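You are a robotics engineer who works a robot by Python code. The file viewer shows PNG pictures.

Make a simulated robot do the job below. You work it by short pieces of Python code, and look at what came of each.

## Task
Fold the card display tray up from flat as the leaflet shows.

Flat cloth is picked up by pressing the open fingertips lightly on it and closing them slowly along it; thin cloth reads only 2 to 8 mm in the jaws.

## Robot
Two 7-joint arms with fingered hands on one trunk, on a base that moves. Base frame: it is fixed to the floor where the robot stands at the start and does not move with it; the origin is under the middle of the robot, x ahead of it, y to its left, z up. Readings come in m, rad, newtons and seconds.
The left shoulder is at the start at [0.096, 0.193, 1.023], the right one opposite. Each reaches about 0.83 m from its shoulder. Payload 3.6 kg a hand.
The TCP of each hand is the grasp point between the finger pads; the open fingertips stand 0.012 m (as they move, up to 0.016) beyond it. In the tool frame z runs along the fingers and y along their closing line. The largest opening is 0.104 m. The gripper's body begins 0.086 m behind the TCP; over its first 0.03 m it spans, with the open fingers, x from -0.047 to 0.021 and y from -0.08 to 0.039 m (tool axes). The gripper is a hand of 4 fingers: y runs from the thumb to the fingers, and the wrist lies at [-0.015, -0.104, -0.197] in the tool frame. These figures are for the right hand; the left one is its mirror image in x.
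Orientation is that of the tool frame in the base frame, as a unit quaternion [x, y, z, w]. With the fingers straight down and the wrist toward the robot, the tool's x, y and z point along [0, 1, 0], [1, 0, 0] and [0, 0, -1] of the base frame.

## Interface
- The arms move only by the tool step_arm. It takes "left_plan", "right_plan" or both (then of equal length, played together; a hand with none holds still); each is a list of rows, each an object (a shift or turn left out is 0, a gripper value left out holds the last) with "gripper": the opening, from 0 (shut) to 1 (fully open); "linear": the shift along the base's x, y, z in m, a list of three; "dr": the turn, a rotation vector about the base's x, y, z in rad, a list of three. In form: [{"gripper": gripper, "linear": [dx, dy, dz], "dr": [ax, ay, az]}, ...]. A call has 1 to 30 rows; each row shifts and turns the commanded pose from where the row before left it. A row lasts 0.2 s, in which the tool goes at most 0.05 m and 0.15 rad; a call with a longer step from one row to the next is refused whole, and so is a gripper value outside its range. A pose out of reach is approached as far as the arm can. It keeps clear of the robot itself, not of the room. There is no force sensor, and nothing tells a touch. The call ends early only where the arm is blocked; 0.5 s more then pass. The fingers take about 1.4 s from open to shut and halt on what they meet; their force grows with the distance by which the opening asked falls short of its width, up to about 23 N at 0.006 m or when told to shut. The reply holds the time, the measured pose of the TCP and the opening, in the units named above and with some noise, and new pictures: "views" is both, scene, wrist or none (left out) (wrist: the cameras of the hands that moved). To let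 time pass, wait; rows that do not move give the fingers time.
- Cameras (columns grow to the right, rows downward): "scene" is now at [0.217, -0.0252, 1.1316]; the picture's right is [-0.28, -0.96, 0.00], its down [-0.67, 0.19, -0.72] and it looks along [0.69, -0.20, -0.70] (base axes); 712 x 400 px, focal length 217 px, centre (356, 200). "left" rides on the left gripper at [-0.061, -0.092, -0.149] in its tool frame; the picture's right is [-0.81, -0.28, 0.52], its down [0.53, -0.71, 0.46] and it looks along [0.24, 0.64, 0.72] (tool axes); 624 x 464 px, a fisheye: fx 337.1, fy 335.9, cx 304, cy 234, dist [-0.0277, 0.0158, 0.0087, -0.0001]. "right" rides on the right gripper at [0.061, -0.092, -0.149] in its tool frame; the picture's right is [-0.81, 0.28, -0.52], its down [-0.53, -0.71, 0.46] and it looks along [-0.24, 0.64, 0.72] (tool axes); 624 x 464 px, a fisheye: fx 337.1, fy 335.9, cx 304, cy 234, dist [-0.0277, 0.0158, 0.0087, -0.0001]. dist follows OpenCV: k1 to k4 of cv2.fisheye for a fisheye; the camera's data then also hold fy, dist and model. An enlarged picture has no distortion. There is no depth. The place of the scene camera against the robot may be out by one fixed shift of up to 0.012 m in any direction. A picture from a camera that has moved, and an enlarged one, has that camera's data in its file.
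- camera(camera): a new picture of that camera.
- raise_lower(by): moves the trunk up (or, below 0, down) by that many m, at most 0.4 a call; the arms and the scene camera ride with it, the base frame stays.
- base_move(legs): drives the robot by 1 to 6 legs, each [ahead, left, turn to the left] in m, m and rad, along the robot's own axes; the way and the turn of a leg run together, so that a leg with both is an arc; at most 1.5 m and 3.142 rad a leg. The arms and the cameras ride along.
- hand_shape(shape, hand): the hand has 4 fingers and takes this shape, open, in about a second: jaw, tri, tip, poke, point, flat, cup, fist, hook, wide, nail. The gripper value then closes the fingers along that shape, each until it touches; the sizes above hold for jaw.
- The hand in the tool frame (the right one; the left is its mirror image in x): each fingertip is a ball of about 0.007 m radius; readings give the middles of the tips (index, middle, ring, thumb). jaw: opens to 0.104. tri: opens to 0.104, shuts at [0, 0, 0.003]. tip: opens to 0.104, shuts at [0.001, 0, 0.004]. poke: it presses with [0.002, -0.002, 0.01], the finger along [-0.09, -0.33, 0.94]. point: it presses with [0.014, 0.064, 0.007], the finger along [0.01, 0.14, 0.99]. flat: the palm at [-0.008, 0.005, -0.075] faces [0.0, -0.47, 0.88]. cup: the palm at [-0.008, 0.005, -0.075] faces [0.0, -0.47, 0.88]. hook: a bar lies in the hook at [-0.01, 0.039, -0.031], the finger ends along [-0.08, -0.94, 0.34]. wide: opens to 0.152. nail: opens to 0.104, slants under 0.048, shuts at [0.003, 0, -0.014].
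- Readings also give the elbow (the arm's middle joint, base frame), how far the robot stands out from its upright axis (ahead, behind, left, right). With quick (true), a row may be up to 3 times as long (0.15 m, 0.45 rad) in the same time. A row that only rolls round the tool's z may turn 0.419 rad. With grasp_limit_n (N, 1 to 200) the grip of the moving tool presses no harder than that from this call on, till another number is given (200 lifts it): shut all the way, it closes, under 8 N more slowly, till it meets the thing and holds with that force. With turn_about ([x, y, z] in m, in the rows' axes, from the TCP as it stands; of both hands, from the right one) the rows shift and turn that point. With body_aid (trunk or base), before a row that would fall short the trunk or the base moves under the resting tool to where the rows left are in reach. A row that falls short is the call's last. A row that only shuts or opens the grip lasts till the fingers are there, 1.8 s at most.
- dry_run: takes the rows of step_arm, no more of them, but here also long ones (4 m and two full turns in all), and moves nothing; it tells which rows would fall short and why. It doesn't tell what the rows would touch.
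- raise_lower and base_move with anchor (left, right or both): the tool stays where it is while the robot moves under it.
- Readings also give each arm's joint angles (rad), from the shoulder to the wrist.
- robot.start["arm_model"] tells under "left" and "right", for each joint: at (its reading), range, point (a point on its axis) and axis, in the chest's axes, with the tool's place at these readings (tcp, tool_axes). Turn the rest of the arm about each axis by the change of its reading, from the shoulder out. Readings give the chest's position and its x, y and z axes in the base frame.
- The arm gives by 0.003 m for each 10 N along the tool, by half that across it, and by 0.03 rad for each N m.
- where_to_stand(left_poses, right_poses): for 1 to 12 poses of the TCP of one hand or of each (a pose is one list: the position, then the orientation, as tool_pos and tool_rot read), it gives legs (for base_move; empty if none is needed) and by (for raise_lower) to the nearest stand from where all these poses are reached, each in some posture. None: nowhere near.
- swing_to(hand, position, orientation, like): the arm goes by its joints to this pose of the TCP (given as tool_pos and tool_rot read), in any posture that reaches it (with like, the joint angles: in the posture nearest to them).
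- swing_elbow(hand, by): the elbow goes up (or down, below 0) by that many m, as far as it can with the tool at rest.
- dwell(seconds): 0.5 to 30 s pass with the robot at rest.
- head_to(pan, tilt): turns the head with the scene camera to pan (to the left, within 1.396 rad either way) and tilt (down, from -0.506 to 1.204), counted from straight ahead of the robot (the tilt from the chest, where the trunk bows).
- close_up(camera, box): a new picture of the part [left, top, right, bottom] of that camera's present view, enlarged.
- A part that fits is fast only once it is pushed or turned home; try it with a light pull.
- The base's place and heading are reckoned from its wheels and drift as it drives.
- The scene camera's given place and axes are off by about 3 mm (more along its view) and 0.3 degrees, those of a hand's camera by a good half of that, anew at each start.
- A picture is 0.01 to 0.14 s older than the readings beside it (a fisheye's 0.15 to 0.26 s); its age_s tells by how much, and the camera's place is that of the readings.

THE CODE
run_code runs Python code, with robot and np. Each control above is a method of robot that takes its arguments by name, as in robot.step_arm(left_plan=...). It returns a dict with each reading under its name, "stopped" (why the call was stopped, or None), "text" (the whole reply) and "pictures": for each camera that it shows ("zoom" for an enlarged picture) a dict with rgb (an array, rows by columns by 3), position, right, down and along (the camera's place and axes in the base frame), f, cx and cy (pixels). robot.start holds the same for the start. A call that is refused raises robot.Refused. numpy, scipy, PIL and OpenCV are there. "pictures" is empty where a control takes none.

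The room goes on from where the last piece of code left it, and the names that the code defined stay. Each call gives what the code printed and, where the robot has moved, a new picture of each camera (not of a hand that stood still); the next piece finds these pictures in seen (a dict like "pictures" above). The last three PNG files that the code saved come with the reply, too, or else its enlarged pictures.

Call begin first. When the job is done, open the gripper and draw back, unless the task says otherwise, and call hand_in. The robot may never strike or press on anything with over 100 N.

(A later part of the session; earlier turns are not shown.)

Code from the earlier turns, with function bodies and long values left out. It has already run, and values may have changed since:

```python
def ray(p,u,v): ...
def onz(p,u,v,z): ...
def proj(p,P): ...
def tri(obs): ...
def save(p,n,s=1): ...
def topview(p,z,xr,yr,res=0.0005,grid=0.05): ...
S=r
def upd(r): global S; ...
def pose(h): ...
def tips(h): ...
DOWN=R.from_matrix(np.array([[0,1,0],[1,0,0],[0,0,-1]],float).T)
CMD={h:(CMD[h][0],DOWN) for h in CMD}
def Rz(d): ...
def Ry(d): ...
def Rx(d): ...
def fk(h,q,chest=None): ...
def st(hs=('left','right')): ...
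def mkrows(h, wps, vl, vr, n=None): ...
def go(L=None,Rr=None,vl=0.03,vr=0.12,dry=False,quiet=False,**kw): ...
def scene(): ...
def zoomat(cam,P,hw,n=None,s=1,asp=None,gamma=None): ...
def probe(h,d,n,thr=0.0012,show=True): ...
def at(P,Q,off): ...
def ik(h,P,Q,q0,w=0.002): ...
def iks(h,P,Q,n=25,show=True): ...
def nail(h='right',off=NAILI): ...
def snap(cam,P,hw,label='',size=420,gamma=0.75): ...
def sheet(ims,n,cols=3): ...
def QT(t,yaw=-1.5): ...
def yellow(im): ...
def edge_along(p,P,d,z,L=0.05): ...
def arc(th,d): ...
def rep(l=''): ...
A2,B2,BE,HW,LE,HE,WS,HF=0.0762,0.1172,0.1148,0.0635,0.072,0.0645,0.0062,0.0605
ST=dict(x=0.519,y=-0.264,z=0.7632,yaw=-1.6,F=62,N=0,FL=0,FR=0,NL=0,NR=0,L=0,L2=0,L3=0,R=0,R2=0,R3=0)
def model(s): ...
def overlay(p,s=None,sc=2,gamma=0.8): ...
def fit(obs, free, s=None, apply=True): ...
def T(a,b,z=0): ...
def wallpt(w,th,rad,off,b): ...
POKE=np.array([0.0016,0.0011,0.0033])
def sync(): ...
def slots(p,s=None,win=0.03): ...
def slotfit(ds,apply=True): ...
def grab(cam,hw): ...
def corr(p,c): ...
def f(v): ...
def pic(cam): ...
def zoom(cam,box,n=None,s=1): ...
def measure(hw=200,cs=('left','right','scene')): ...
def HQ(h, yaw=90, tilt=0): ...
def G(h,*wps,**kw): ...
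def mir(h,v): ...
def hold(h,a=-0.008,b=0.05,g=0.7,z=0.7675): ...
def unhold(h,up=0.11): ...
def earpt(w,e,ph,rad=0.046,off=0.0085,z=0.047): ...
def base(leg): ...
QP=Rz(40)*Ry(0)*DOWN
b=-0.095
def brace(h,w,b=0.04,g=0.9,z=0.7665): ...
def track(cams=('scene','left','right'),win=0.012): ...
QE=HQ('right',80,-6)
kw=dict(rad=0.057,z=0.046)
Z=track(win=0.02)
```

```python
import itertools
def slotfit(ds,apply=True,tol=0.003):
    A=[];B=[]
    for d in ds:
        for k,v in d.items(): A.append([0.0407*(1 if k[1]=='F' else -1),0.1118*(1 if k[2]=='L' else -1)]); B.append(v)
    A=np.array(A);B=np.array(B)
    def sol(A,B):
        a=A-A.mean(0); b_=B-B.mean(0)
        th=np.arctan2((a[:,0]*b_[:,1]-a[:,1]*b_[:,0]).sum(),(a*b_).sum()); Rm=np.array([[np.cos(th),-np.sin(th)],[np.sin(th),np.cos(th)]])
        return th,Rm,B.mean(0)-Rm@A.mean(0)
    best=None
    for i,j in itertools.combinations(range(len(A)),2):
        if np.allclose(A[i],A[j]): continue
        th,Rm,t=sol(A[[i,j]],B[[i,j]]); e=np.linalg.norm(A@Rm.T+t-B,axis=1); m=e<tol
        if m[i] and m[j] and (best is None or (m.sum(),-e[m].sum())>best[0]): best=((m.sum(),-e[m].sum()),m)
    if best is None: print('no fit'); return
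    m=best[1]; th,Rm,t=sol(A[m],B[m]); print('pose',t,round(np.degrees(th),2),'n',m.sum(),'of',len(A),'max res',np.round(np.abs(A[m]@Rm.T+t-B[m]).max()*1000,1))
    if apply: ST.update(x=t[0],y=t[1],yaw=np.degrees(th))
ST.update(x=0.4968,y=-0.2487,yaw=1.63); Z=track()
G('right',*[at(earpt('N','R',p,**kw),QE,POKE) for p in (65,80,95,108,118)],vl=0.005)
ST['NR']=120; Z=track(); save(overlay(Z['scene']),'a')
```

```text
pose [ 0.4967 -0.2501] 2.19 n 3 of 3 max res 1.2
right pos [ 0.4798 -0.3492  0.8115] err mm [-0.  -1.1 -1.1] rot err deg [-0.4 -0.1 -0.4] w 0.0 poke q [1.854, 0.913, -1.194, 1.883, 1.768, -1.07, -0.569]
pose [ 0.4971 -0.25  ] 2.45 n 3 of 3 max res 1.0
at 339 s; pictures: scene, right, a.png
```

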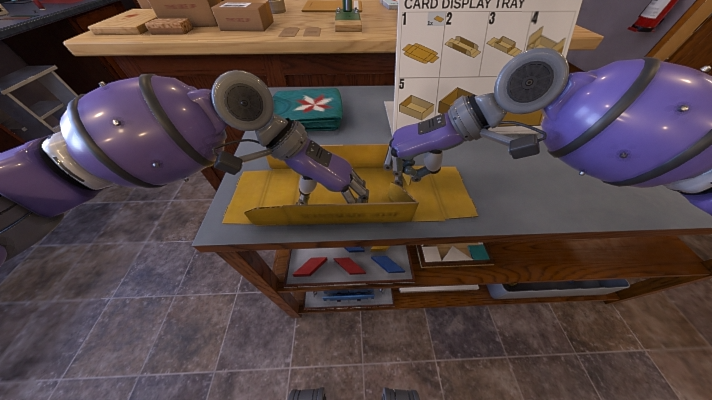

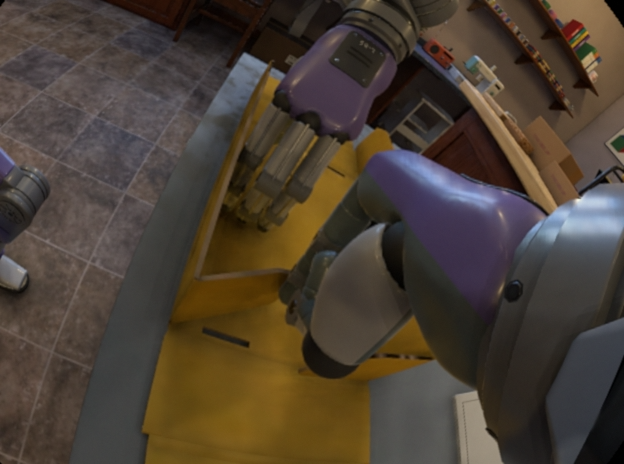

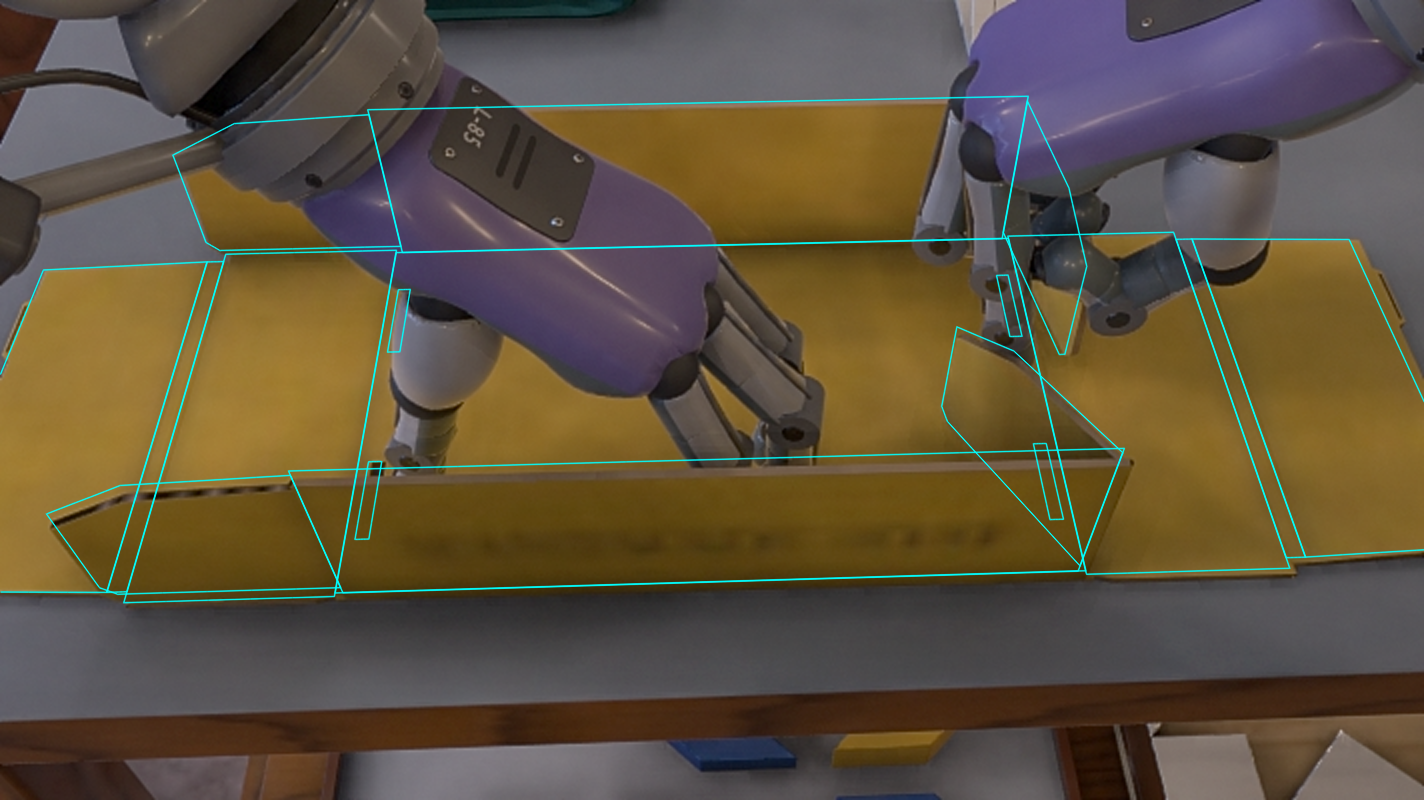

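```python
G('right',at(earpt('N','R',127,**kw),QE,POKE),vl=0.004)
G('right',*[at(earpt('N','R',p,0.057,0.011,0.046),QE,POKE) for p in (112,95,80,68)],at(earpt('N','R',66,0.057,0.013,0.115),QE,POKE),vl=0.008,quiet=True)
G('left',(CMD['left'][0]+[0,0,0.013],None),(CMD['left'][0]+[0.006,0,0.016],None),vl=0.004,quiet=True); G('left',(CMD['left'][0]+[0.005,0,0.10],None),quiet=True)
go(L=([0.52,-0.10,0.90],Rz(-70)*DOWN),Rr=([0.52,-0.43,0.90],Rz(70)*DOWN),quiet=True)
upd(robot.hand_shape(shape='jaw',hand='right')); upd(robot.hand_shape(shape='poke',hand='left'))
go(Rr=(None,None,0.9),quiet=True)
ST['NR']=84; Z=track(); save(overlay(Z['scene']),'a'); print(S['left_fingertips'],S['right_fingertips'])
```

```text
right pos [ 0.4761 -0.3401  0.8102] err mm [-0.6 -0.1 -2.4] rot err deg [-0.4 -0.1 -0.4] w 0.0 poke q [1.855, 0.899, -1.197, 1.899, 1.749, -1.063, -0.539]
pose [ 0.4968 -0.2512] 2.26 n 8 of 8 max res 1.0
[[-0.0021, 0.0014, 0.0032], [0.0089, -0.0029, -0.0472], [0.0248, -0.007, -0.0546], [-0.0072, -0.0031, -0.0409]] [[0.0062, 0.0528, 0.0042], [-0.0115, 0.0546, 0.0037], [-0.0264, 0.0546, 0.0002], [-0.0002, -0.0547, 0.0025]]
at 353 s; pictures: scene, right, left, a.png
```

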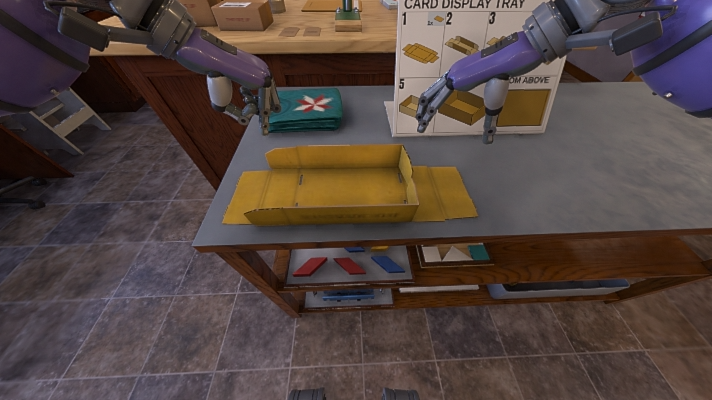

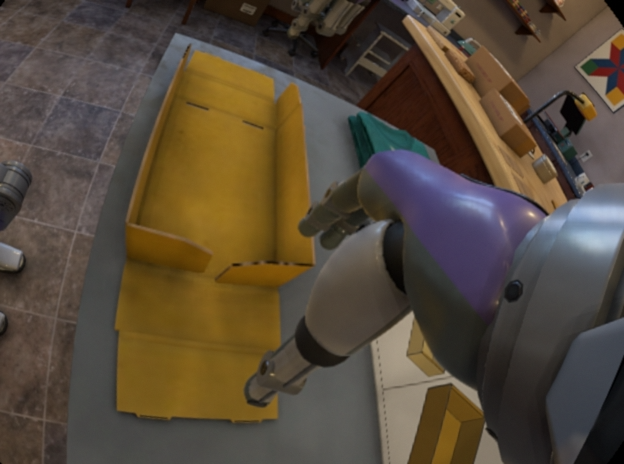

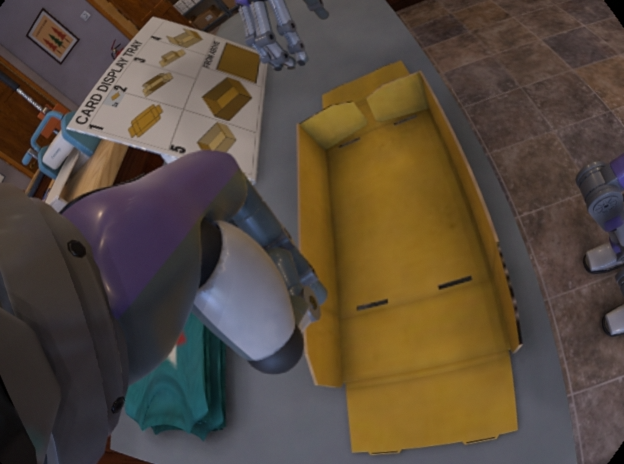

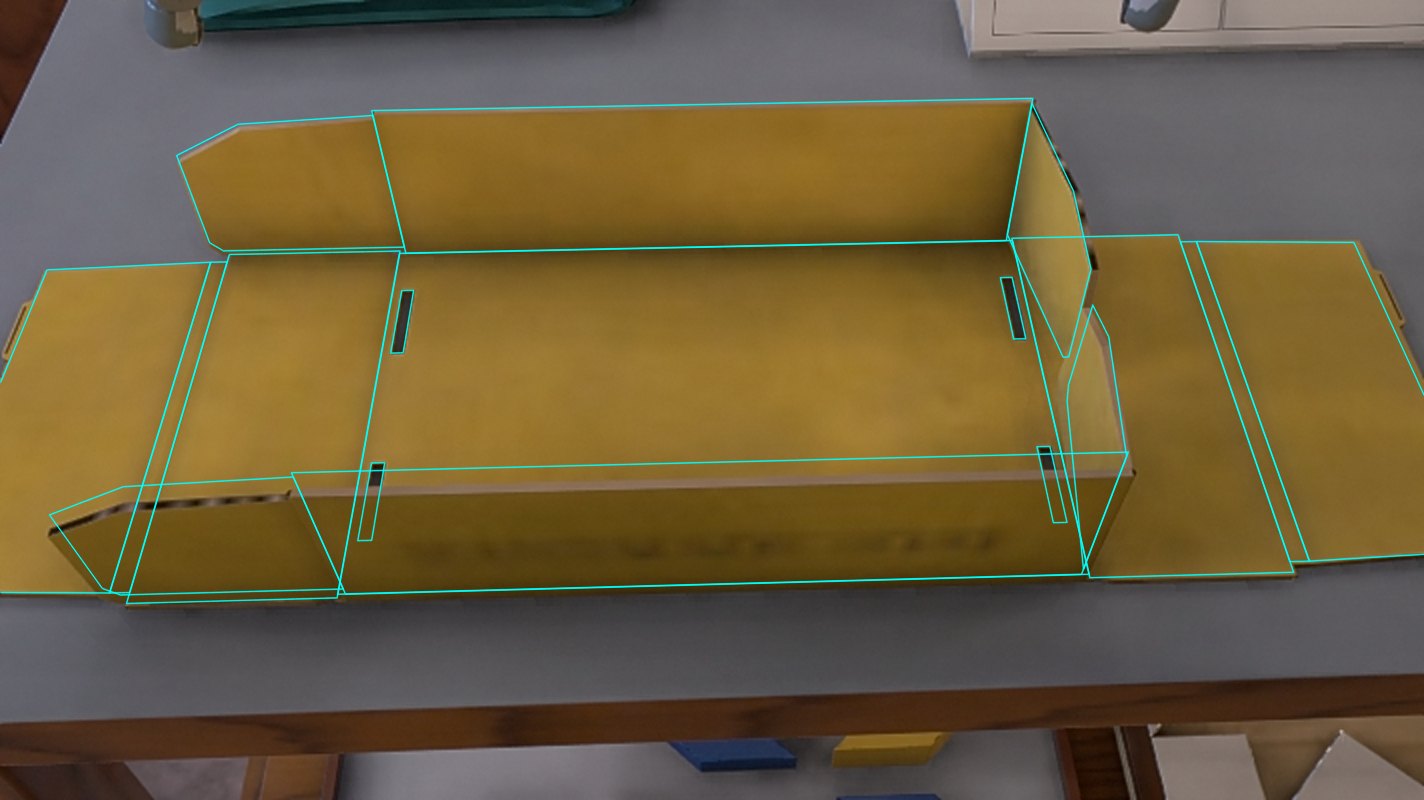

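```python
ST.update(N=84.5,NR=86)
def brace(h,w,b=0.035,g=0.8,z=0.7665):
    s=1 if h=='left' else -1
    a,yaw=(-0.0495,100) if w=='N' else (0.024,80)
    Q=HQ(h,yaw,3); P=T(a,s*b); P1=T(a*0.7,s*b)
    G(h,([P1[0],P1[1],0.87],Q,g),quiet=True); G(h,([P1[0],P1[1],0.787],Q),vl=0.015,quiet=True); G(h,([P[0],P[1],0.784],Q),([P[0],P[1],z],Q),vl=0.004)
brace('right','F'); Z=track()
POKEL=mir('left',POKE); QE=HQ('left',80,-6)
G('left',at(earpt('F','L',0,0.057,0.024,0.115),QE,POKEL),at(earpt('F','L',0,0.057,0.024,0.046),QE,POKEL),vl=0.015)
G('left',*[at(earpt('F','L',p,**kw),QE,POKEL) for p in (5,20,35,50)],vl=0.005)
ST['FL']=50; Z=track(win=0.015); save(overlay(Z['scene']),'a')
```

```text
right pos [ 0.5223 -0.2847  0.7747] err mm [0.1 0.5 8.2] rot err deg [ 1.8 -0.7 -0.4] w 0.0803 jaw q [1.925, 0.609, -1.311, 1.634, 1.62, -1.114, -0.499]
pose [ 0.4966 -0.2521] 2.22 n 8 of 8 max res 1.8
left pos [ 0.5929 -0.0755  0.8118] err mm [ 1.6 -0.6 -0.8] rot err deg [ 0.1  0.1 -0.1] w 0.0002 poke q [1.899, 0.78, -1.103, 1.251, 1.901, -1.3, -1.004]
left pos [ 0.5313 -0.0937  0.8112] err mm [ 1.6 -2.6 -1.4] rot err deg [ 0.2  0.1 -0.1] w 0.0002 poke q [1.813, 0.941, -1.08, 1.621, 1.869, -1.201, -0.815]
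pose [ 0.4971 -0.2516] 2.14 n 6 of 6 max res 2.1
at 366 s; pictures: scene, right, left, a.png
```

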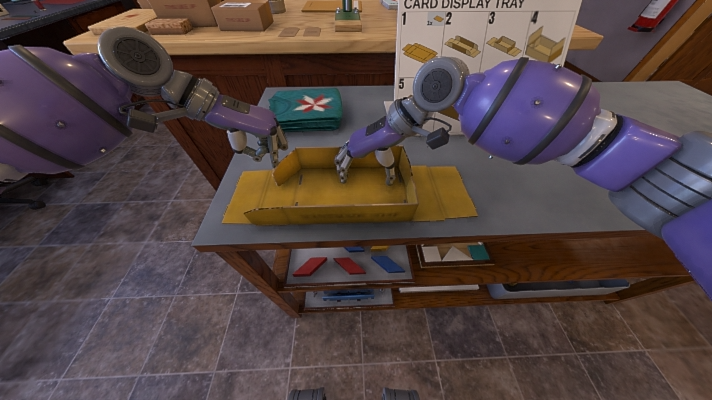

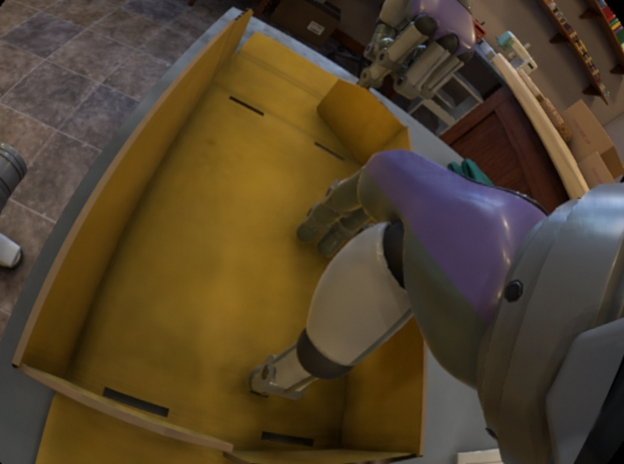

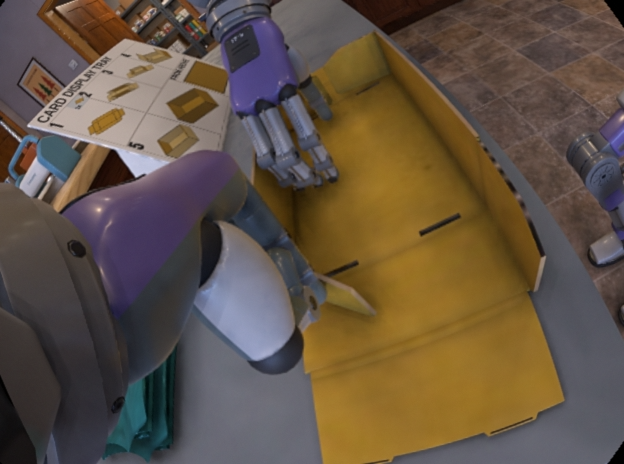

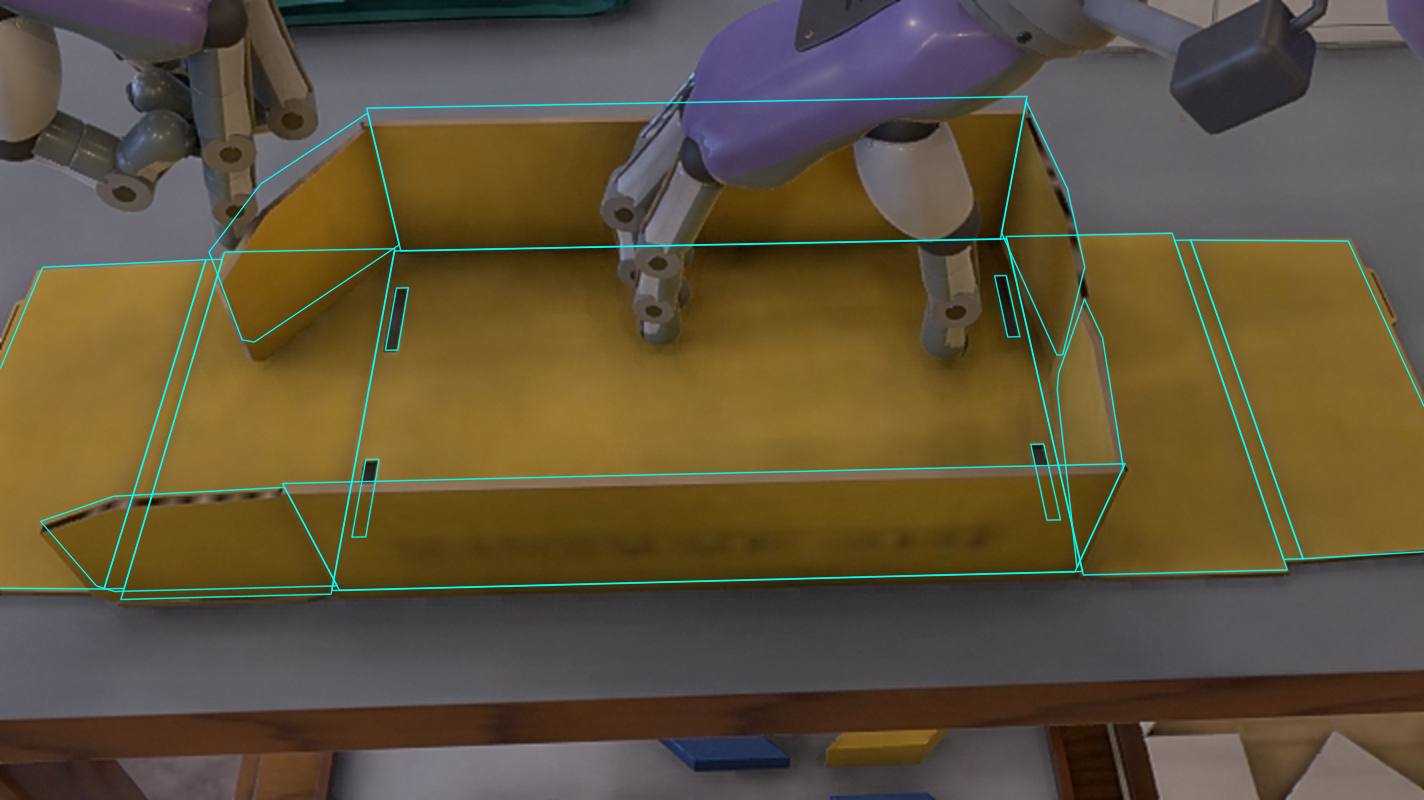

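```python
G('left',*[at(earpt('F','L',p,**kw),QE,POKEL) for p in (65,80,95,108,118,124)],vl=0.005)
ST['FL']=126; Z=track(); save(overlay(Z['scene']),'a')
G('left',*[at(earpt('F','L',p,0.057,0.011,0.046),QE,POKEL) for p in (112,95,80,68)],at(earpt('F','L',66,0.057,0.013,0.115),QE,POKEL),vl=0.008,quiet=True)
G('left',(T(-0.03,0.17,0.125),QE),quiet=True)
def unbrace(h,w):
    d=0.006 if w=='N' else -0.006
    G(h,(CMD[h][0]+[0,0,0.013],None),(CMD[h][0]+[d,0,0.016],None),vl=0.004,quiet=True); G(h,(CMD[h][0]+[d,0,0.085],None),quiet=True)
unbrace('right','F'); brace('right','N')
ST['FL']=84; Z=track(); save(overlay(Z['scene']),'b')
```

```text
left pos [ 0.5213 -0.1598  0.8129] err mm [ 2.1 -0.7  0.3] rot err deg [ 0.2  0.1 -0.1] w 0.0002 poke q [1.854, 0.846, -1.141, 1.719, 1.768, -1.124, -0.62]
pose [ 0.497  -0.2511] 2.23 n 6 of 6 max res 1.5
right pos [ 0.4502 -0.2879  0.7759] err mm [1.3 0.1 9.4] rot err deg [ 1.5 -0.1 -0.1] w 0.0815 jaw q [1.883, 0.665, -1.29, 1.812, 1.733, -1.218, -0.735]
pose [ 0.4977 -0.2498] 2.42 n 4 of 4 max res 0.6
at 384 s; pictures: scene, right, left, a.png, b.png
```

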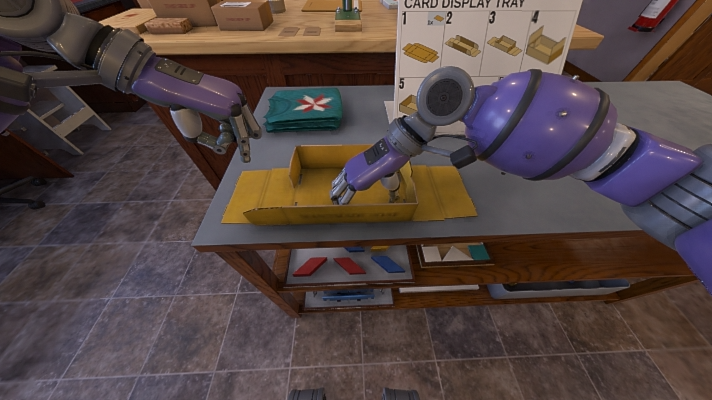

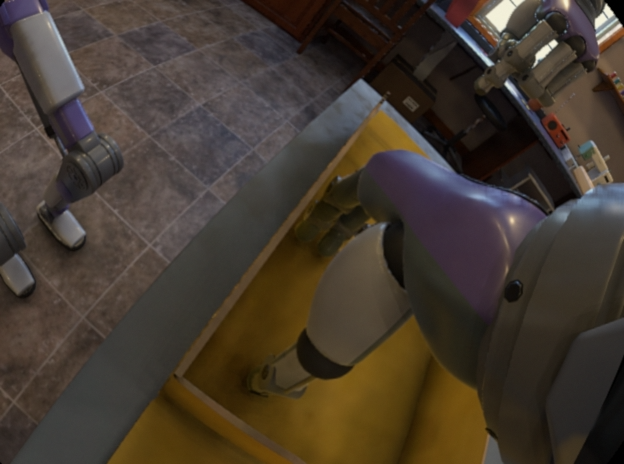

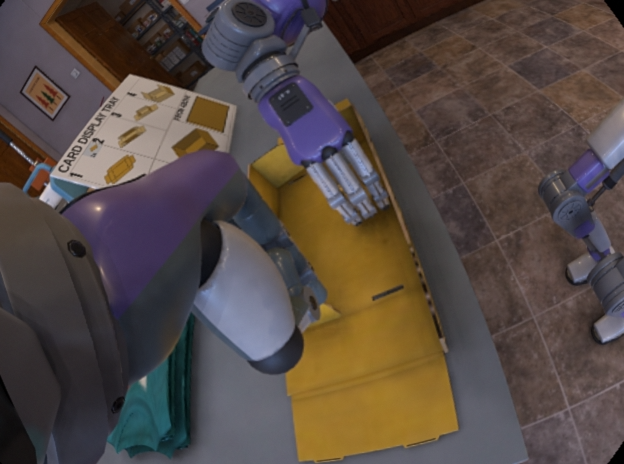

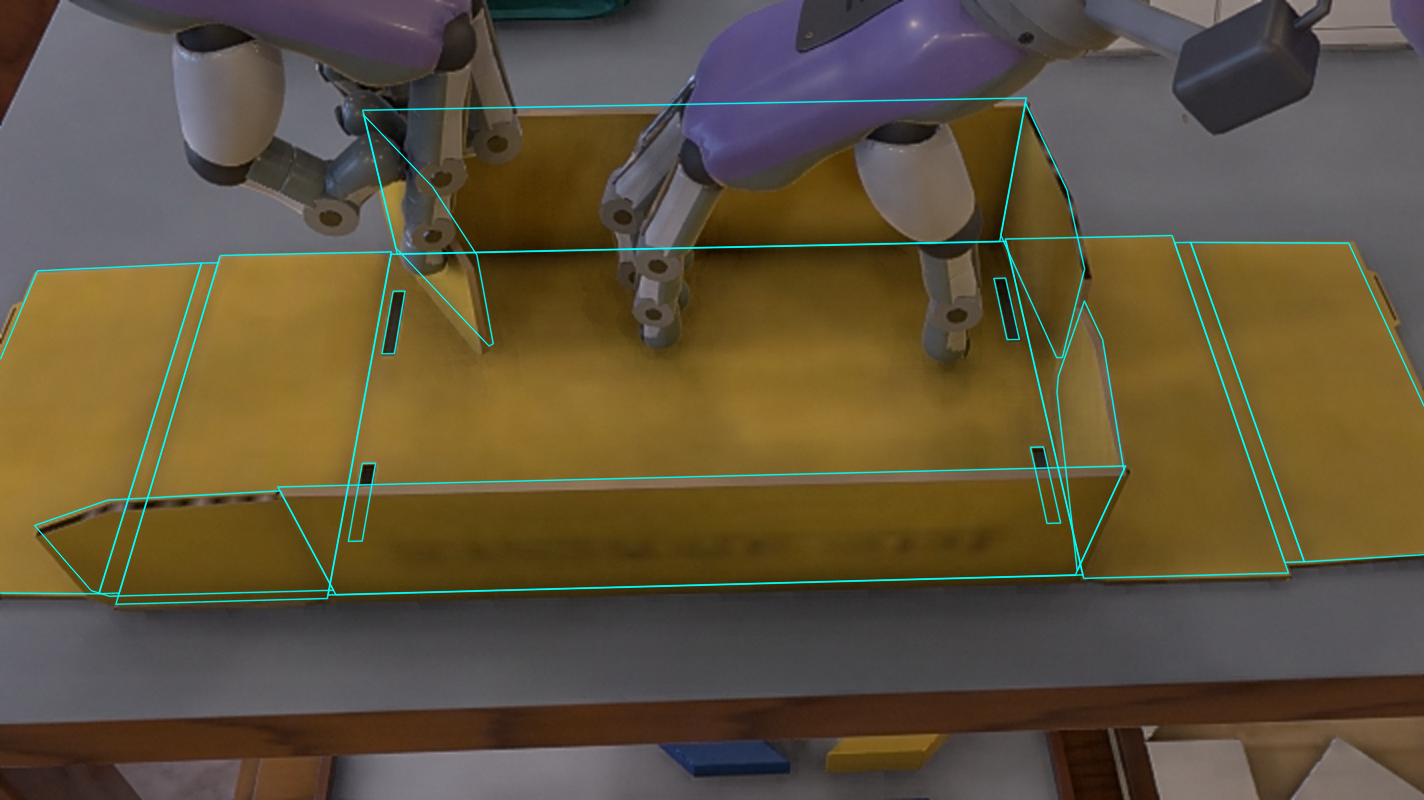

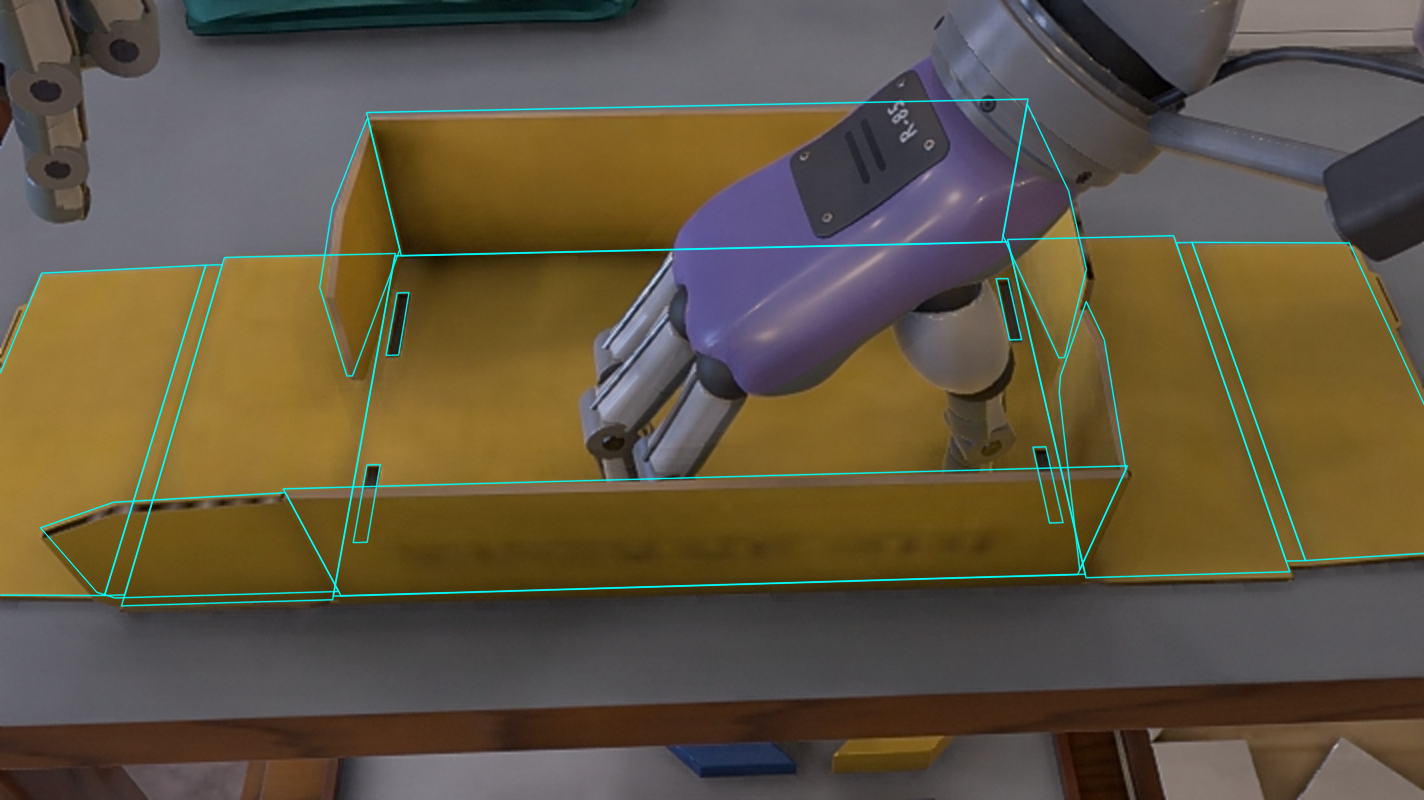

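```python
ST.update(F=88.5,FL=86)
G('left',at(earpt('N','L',0,0.057,0.026,0.115),QE,POKEL),at(earpt('N','L',0,0.057,0.026,0.046),QE,POKEL),vl=0.015)
G('left',*[at(earpt('N','L',p,**kw),QE,POKEL) for p in (5,20,35,50)],vl=0.005)
ST['NL']=50; Z=track(win=0.015)
G('left',*[at(earpt('N','L',p,**kw),QE,POKEL) for p in (65,80,95,108,118,125)],vl=0.005)
ST['NL']=126; Z=track(); save(overlay(Z['scene']),'a')
G('left',*[at(earpt('N','L',p,0.057,0.011,0.046),QE,POKEL) for p in (112,95,80,68)],at(earpt('N','L',66,0.057,0.013,0.115),QE,POKEL),vl=0.008,quiet=True)
unbrace('right','N')
go(L=([0.52,-0.09,0.90],Rz(-70)*DOWN),Rr=([0.52,-0.41,0.90],Rz(70)*DOWN),quiet=True)
ST['NL']=84; Z=track(); save(overlay(Z['scene']),'b')
```

```text
left pos [ 0.39   -0.081   0.8128] err mm [ 0.4 -0.3  0.2] rot err deg [ 0.1  0.1 -0.1] w 0.0002 poke q [1.662, 1.358, -1.051, 2.201, 1.906, -0.998, -0.672]
left pos [ 0.4556 -0.0933  0.813 ] err mm [ 1.3 -1.4  0.4] rot err deg [ 0.2  0.1 -0.1] w 0.0002 poke q [1.728, 1.141, -1.068, 1.955, 1.866, -1.094, -0.695]
pose [ 0.4983 -0.25  ] 2.75 n 3 of 4 max res 0.8
left pos [ 0.4718 -0.1621  0.8135] err mm [ 1.1 -1.7  0.9] rot err deg [ 0.2  0.1 -0.1] w 0.0002 poke q [1.82, 0.958, -1.148, 1.944, 1.731, -1.066, -0.499]
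no slots [{}, {'sNL': array([ 0.4526, -0.1401])}, {}]
pose [ 0.4963 -0.2456] 2.18 n 6 of 6 max res 1.1
at 406 s; pictures: scene, right, left, a.png, b.png
```

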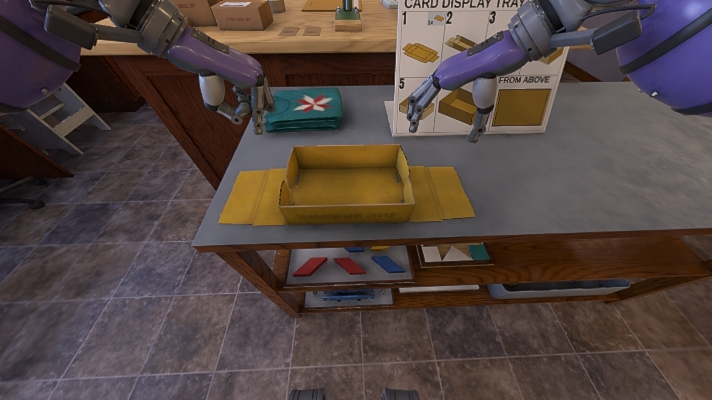

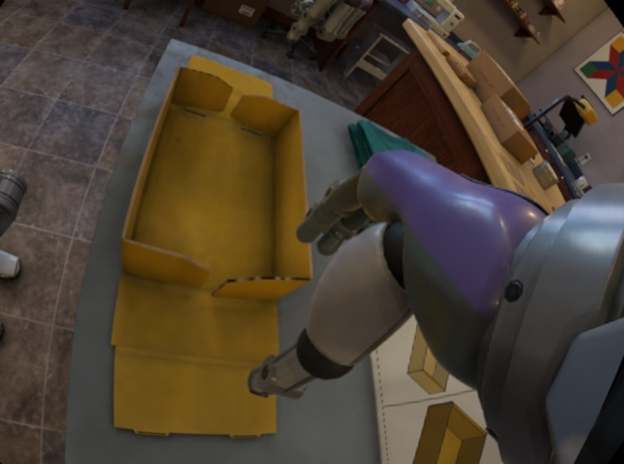

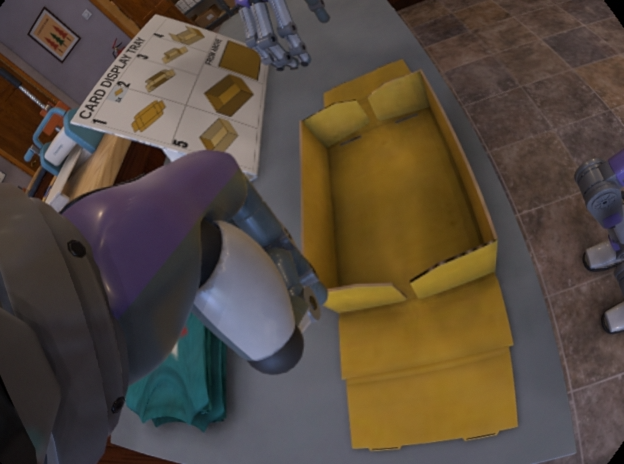

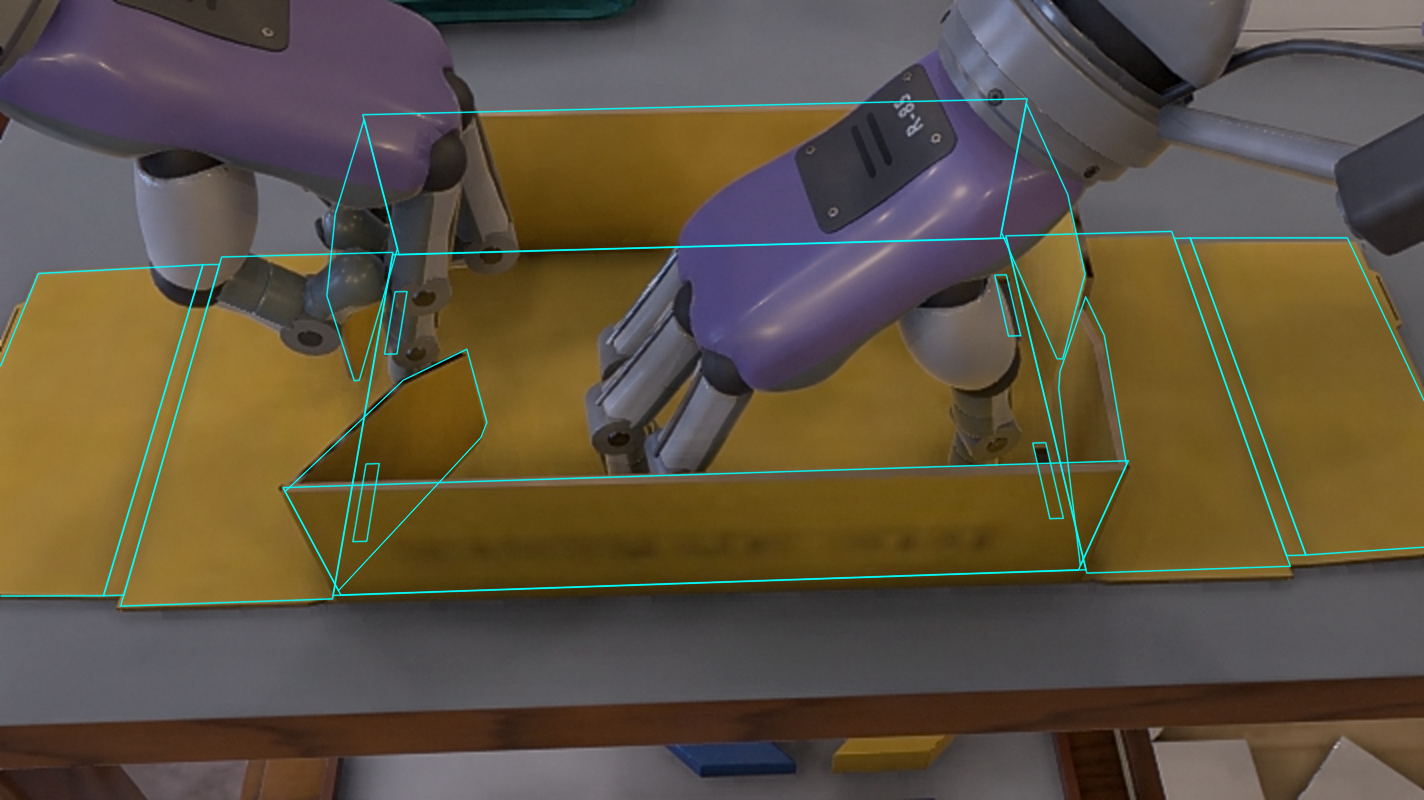

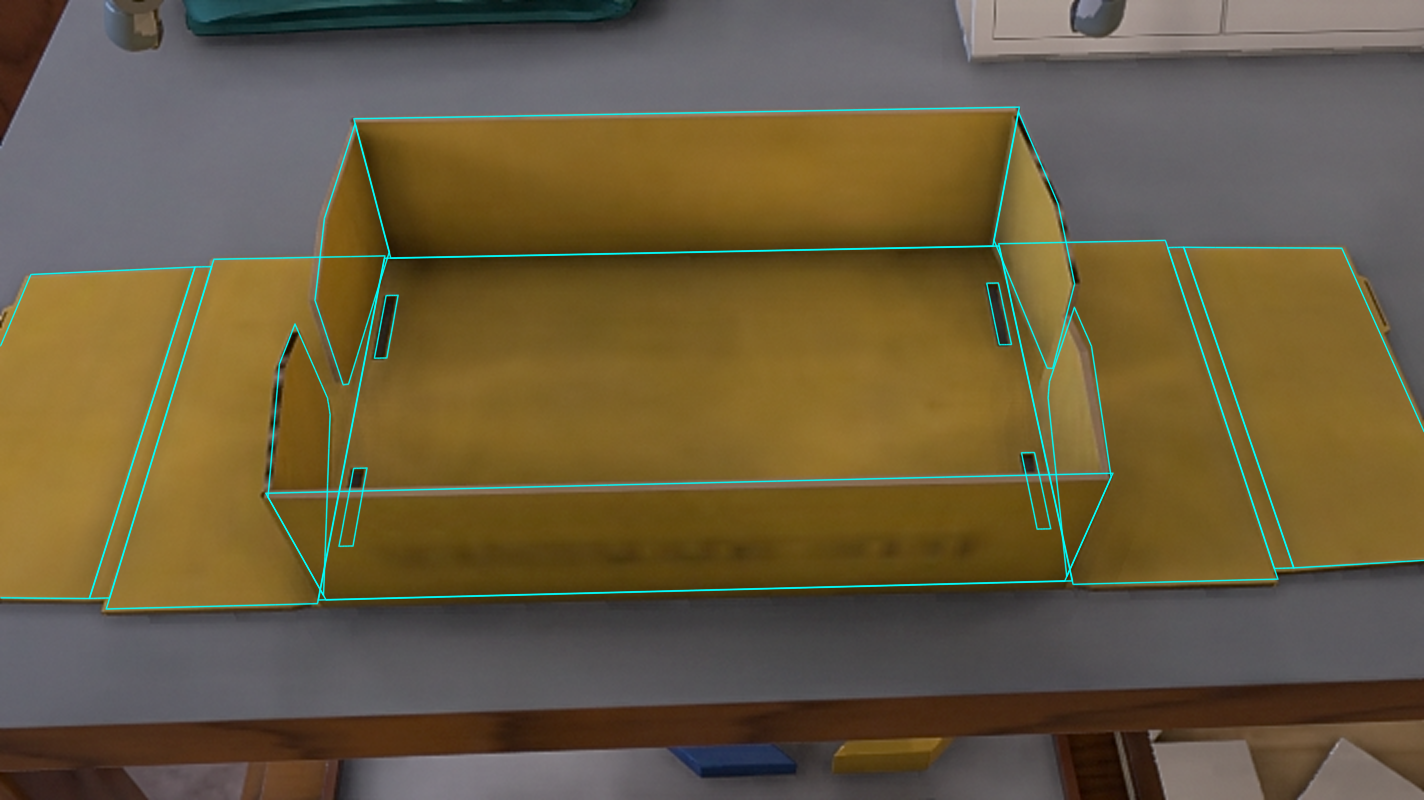

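```python
ST.update(N=85.5,NL=84,FL=85,FR=83,NR=87,F=88)
upd(robot.hand_shape(shape='nail',hand='left')); go(L=(None,None,0.45),quiet=True); upd(robot.dwell(seconds=0.6)); print(S['left_fingertips'])
hold('right',a=-0.005,b=0.035,g=0.8)
Z=track()
TP=np.array([0.0006,-0.024,-0.008])
def EP(e,s,z,a=0): return T(a,(1 if e=='L' else -1)*(B2+s),z)
LT=HE+WS+HF
w=[at(EP('L',LT+0.012,0.05),HQ('left',90,-6),mir('left',TP)),at(EP('L',LT+0.012,0.006),HQ('left',90,-6),mir('left',TP))]
G('left',*w,at(EP('L',LT-0.01,0.025),HQ('left',90,-35),mir('left',TP)),at(EP('L',-0.025,0.11),HQ('left',90,-35),mir('left',TP)),dry=True)
G('left',*w,vl=0.02); upd(robot.dwell(seconds=0.5))
save(overlay(zoomat('scene',EP('L',LT,0.01),59)),'a'); save(overlay(zoomat('left',EP('L',LT,0.0),110),sc=1.5),'b')
```

```text
[[-0.0007, 0.0299, -0.0137], [0.0092, -0.0042, -0.0468], [0.0248, -0.007, -0.0546], [-0.001, -0.0313, -0.0146]]
right pos [ 0.4925 -0.2799  0.7743] err mm [-0.2  0.9  6.8] rot err deg [ 0.9 -0.4 -0.2] w 0.0822 jaw q [1.897, 0.623, -1.293, 1.691, 1.686, -1.157, -0.644]
pose [ 0.4965 -0.2443] 2.36 n 4 of 5 max res 0.7
18 every row is in reach
left fingertips at the last pose, as now bent (base frame): [[0.495, -0.194, 0.911], [0.504, -0.147, 0.918], [0.519, -0.139, 0.923], [0.494, -0.143, 0.877]]
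left pos [ 0.4884 -0.009   0.7648] err mm [ 1.  -0.2  0.8] rot err deg [ 0.3 -0.3 -0.2] w 0.0464 nail q [1.679, 1.108, -1.063, 1.562, 2.039, -1.297, -1.239]
at 417 s; pictures: scene, right, left, a.png, b.png
```

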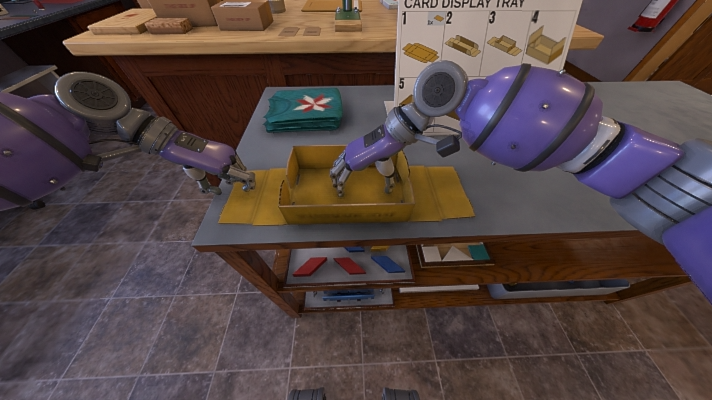

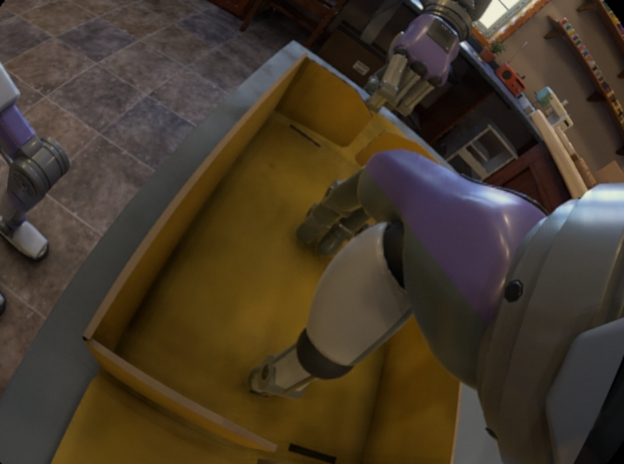

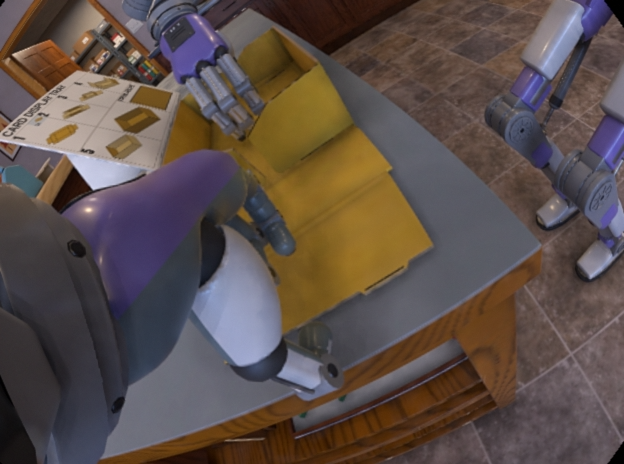

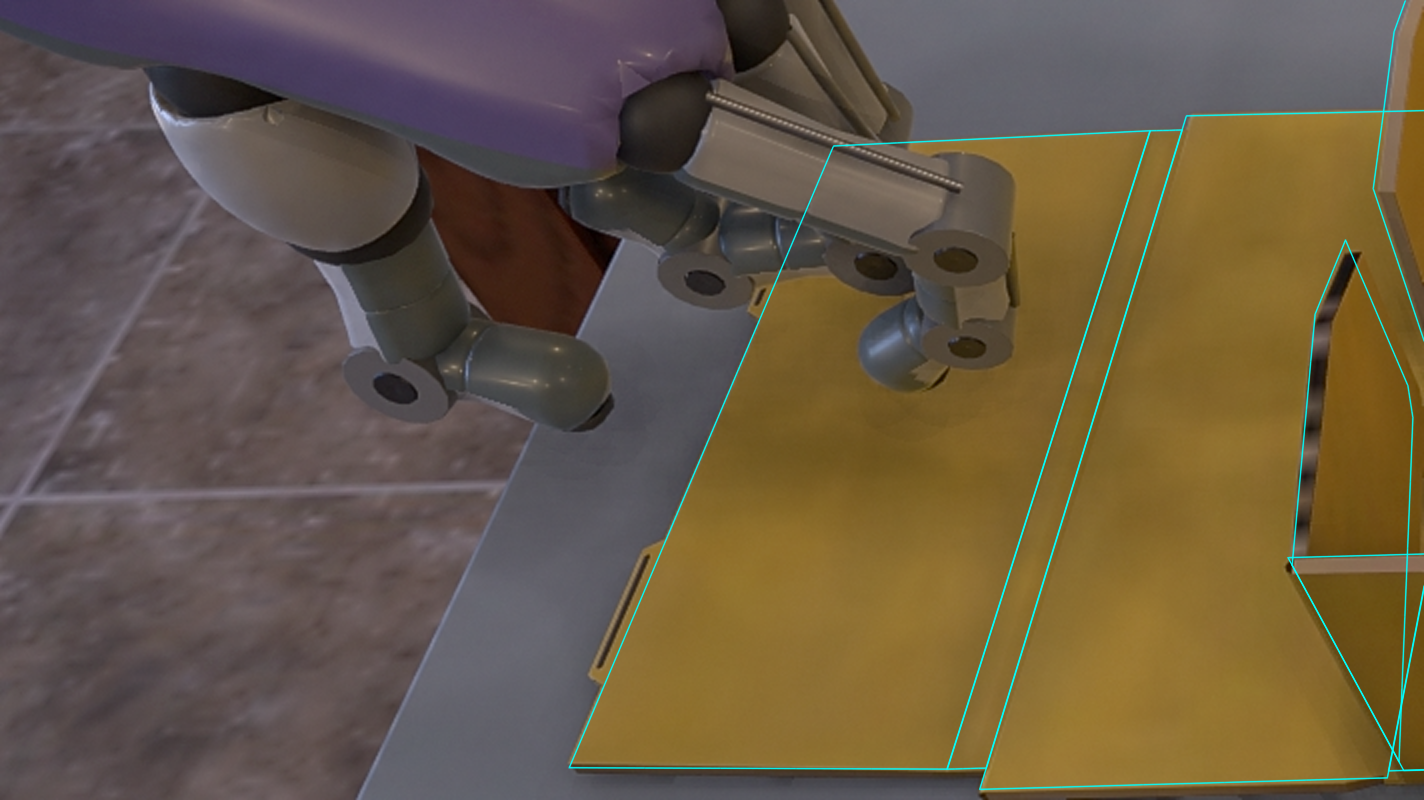

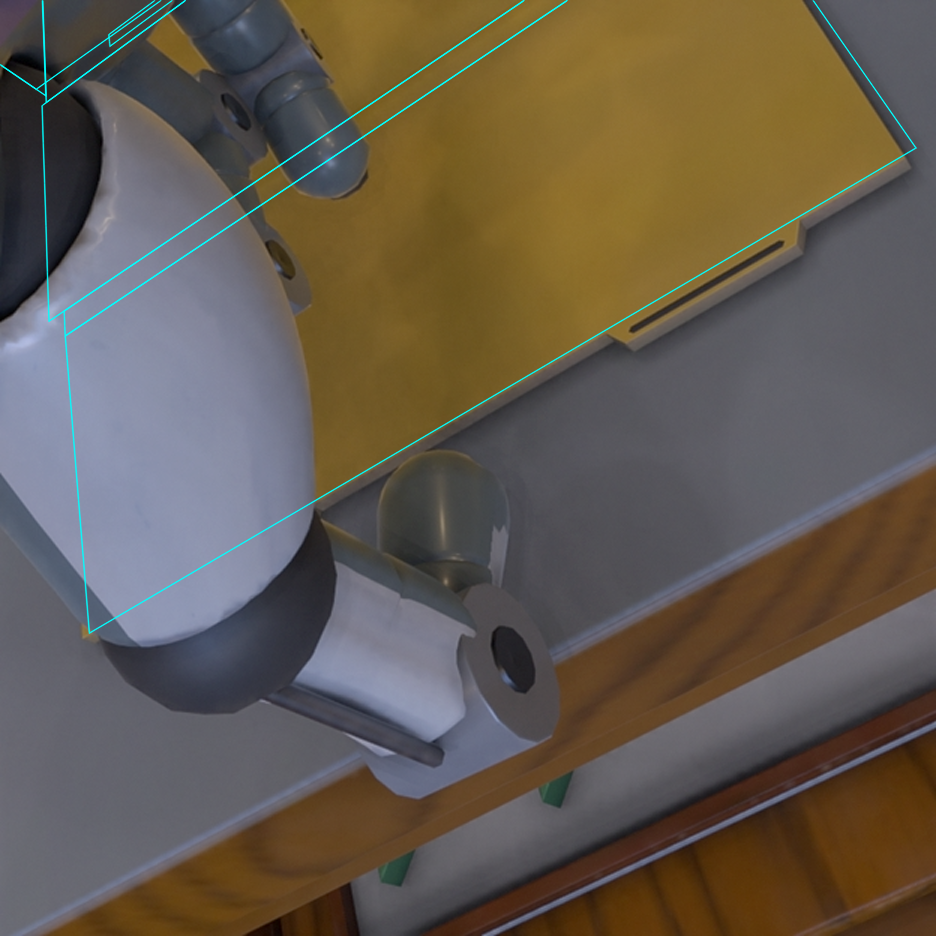

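```python
def local(P,e):
    v=Rz(-ST['yaw']).apply(np.array(P)-T(0,0)); return np.round([v[0],v[1]*(1 if e=='L' else -1)-B2,v[2]],4)
def tp(h): p,q=pose(h); return p+q.apply(mir(h,TP))
def shovel(h,e):
    ims=[]
    G(h,at(EP(e,LT+0.009,-0.003),HQ(h,90,-6),mir(h,TP)),at(EP(e,LT-0.005,-0.003),HQ(h,90,-6),mir(h,TP)),vl=0.004)
    print(local(tp(h),e),S[h+'_fingertips'][3]); ims.append(snap('scene',tp(h),40,'0',size=330))
    for s,z,t in ((-0.006,0.004,-8),(-0.007,0.009,-15),(-0.008,0.014,-24)):
        G(h,at(EP(e,LT+s,z),HQ(h,90,t),mir(h,TP)),vl=0.002,vr=0.035,quiet=True)
        print(local(tp(h),e),S[h+'_fingertips'][3]); ims.append(snap('scene',tp(h),40,str(z),size=330))
    sheet(ims,'a',2)
shovel('left','L')
```

```text
left pos [ 0.4882 -0.0247  0.7575] err mm [0.1 1.  2.5] rot err deg [ 0.4 -0.3 -0.2] w 0.0481 nail q [1.695, 1.093, -1.107, 1.595, 2.023, -1.248, -1.204]
[ 0.0001  0.1272 -0.0003] [-0.0018, -0.034, -0.0142]
[0.0002 0.1265 0.0055] [-0.0013, -0.0306, -0.0143]
[0.     0.1263 0.0108] [-0.0004, -0.0311, -0.0154]
[0.0007 0.1247 0.0157] [-0.0008, -0.0322, -0.014]
at 423 s; pictures: scene, left, a.png
```

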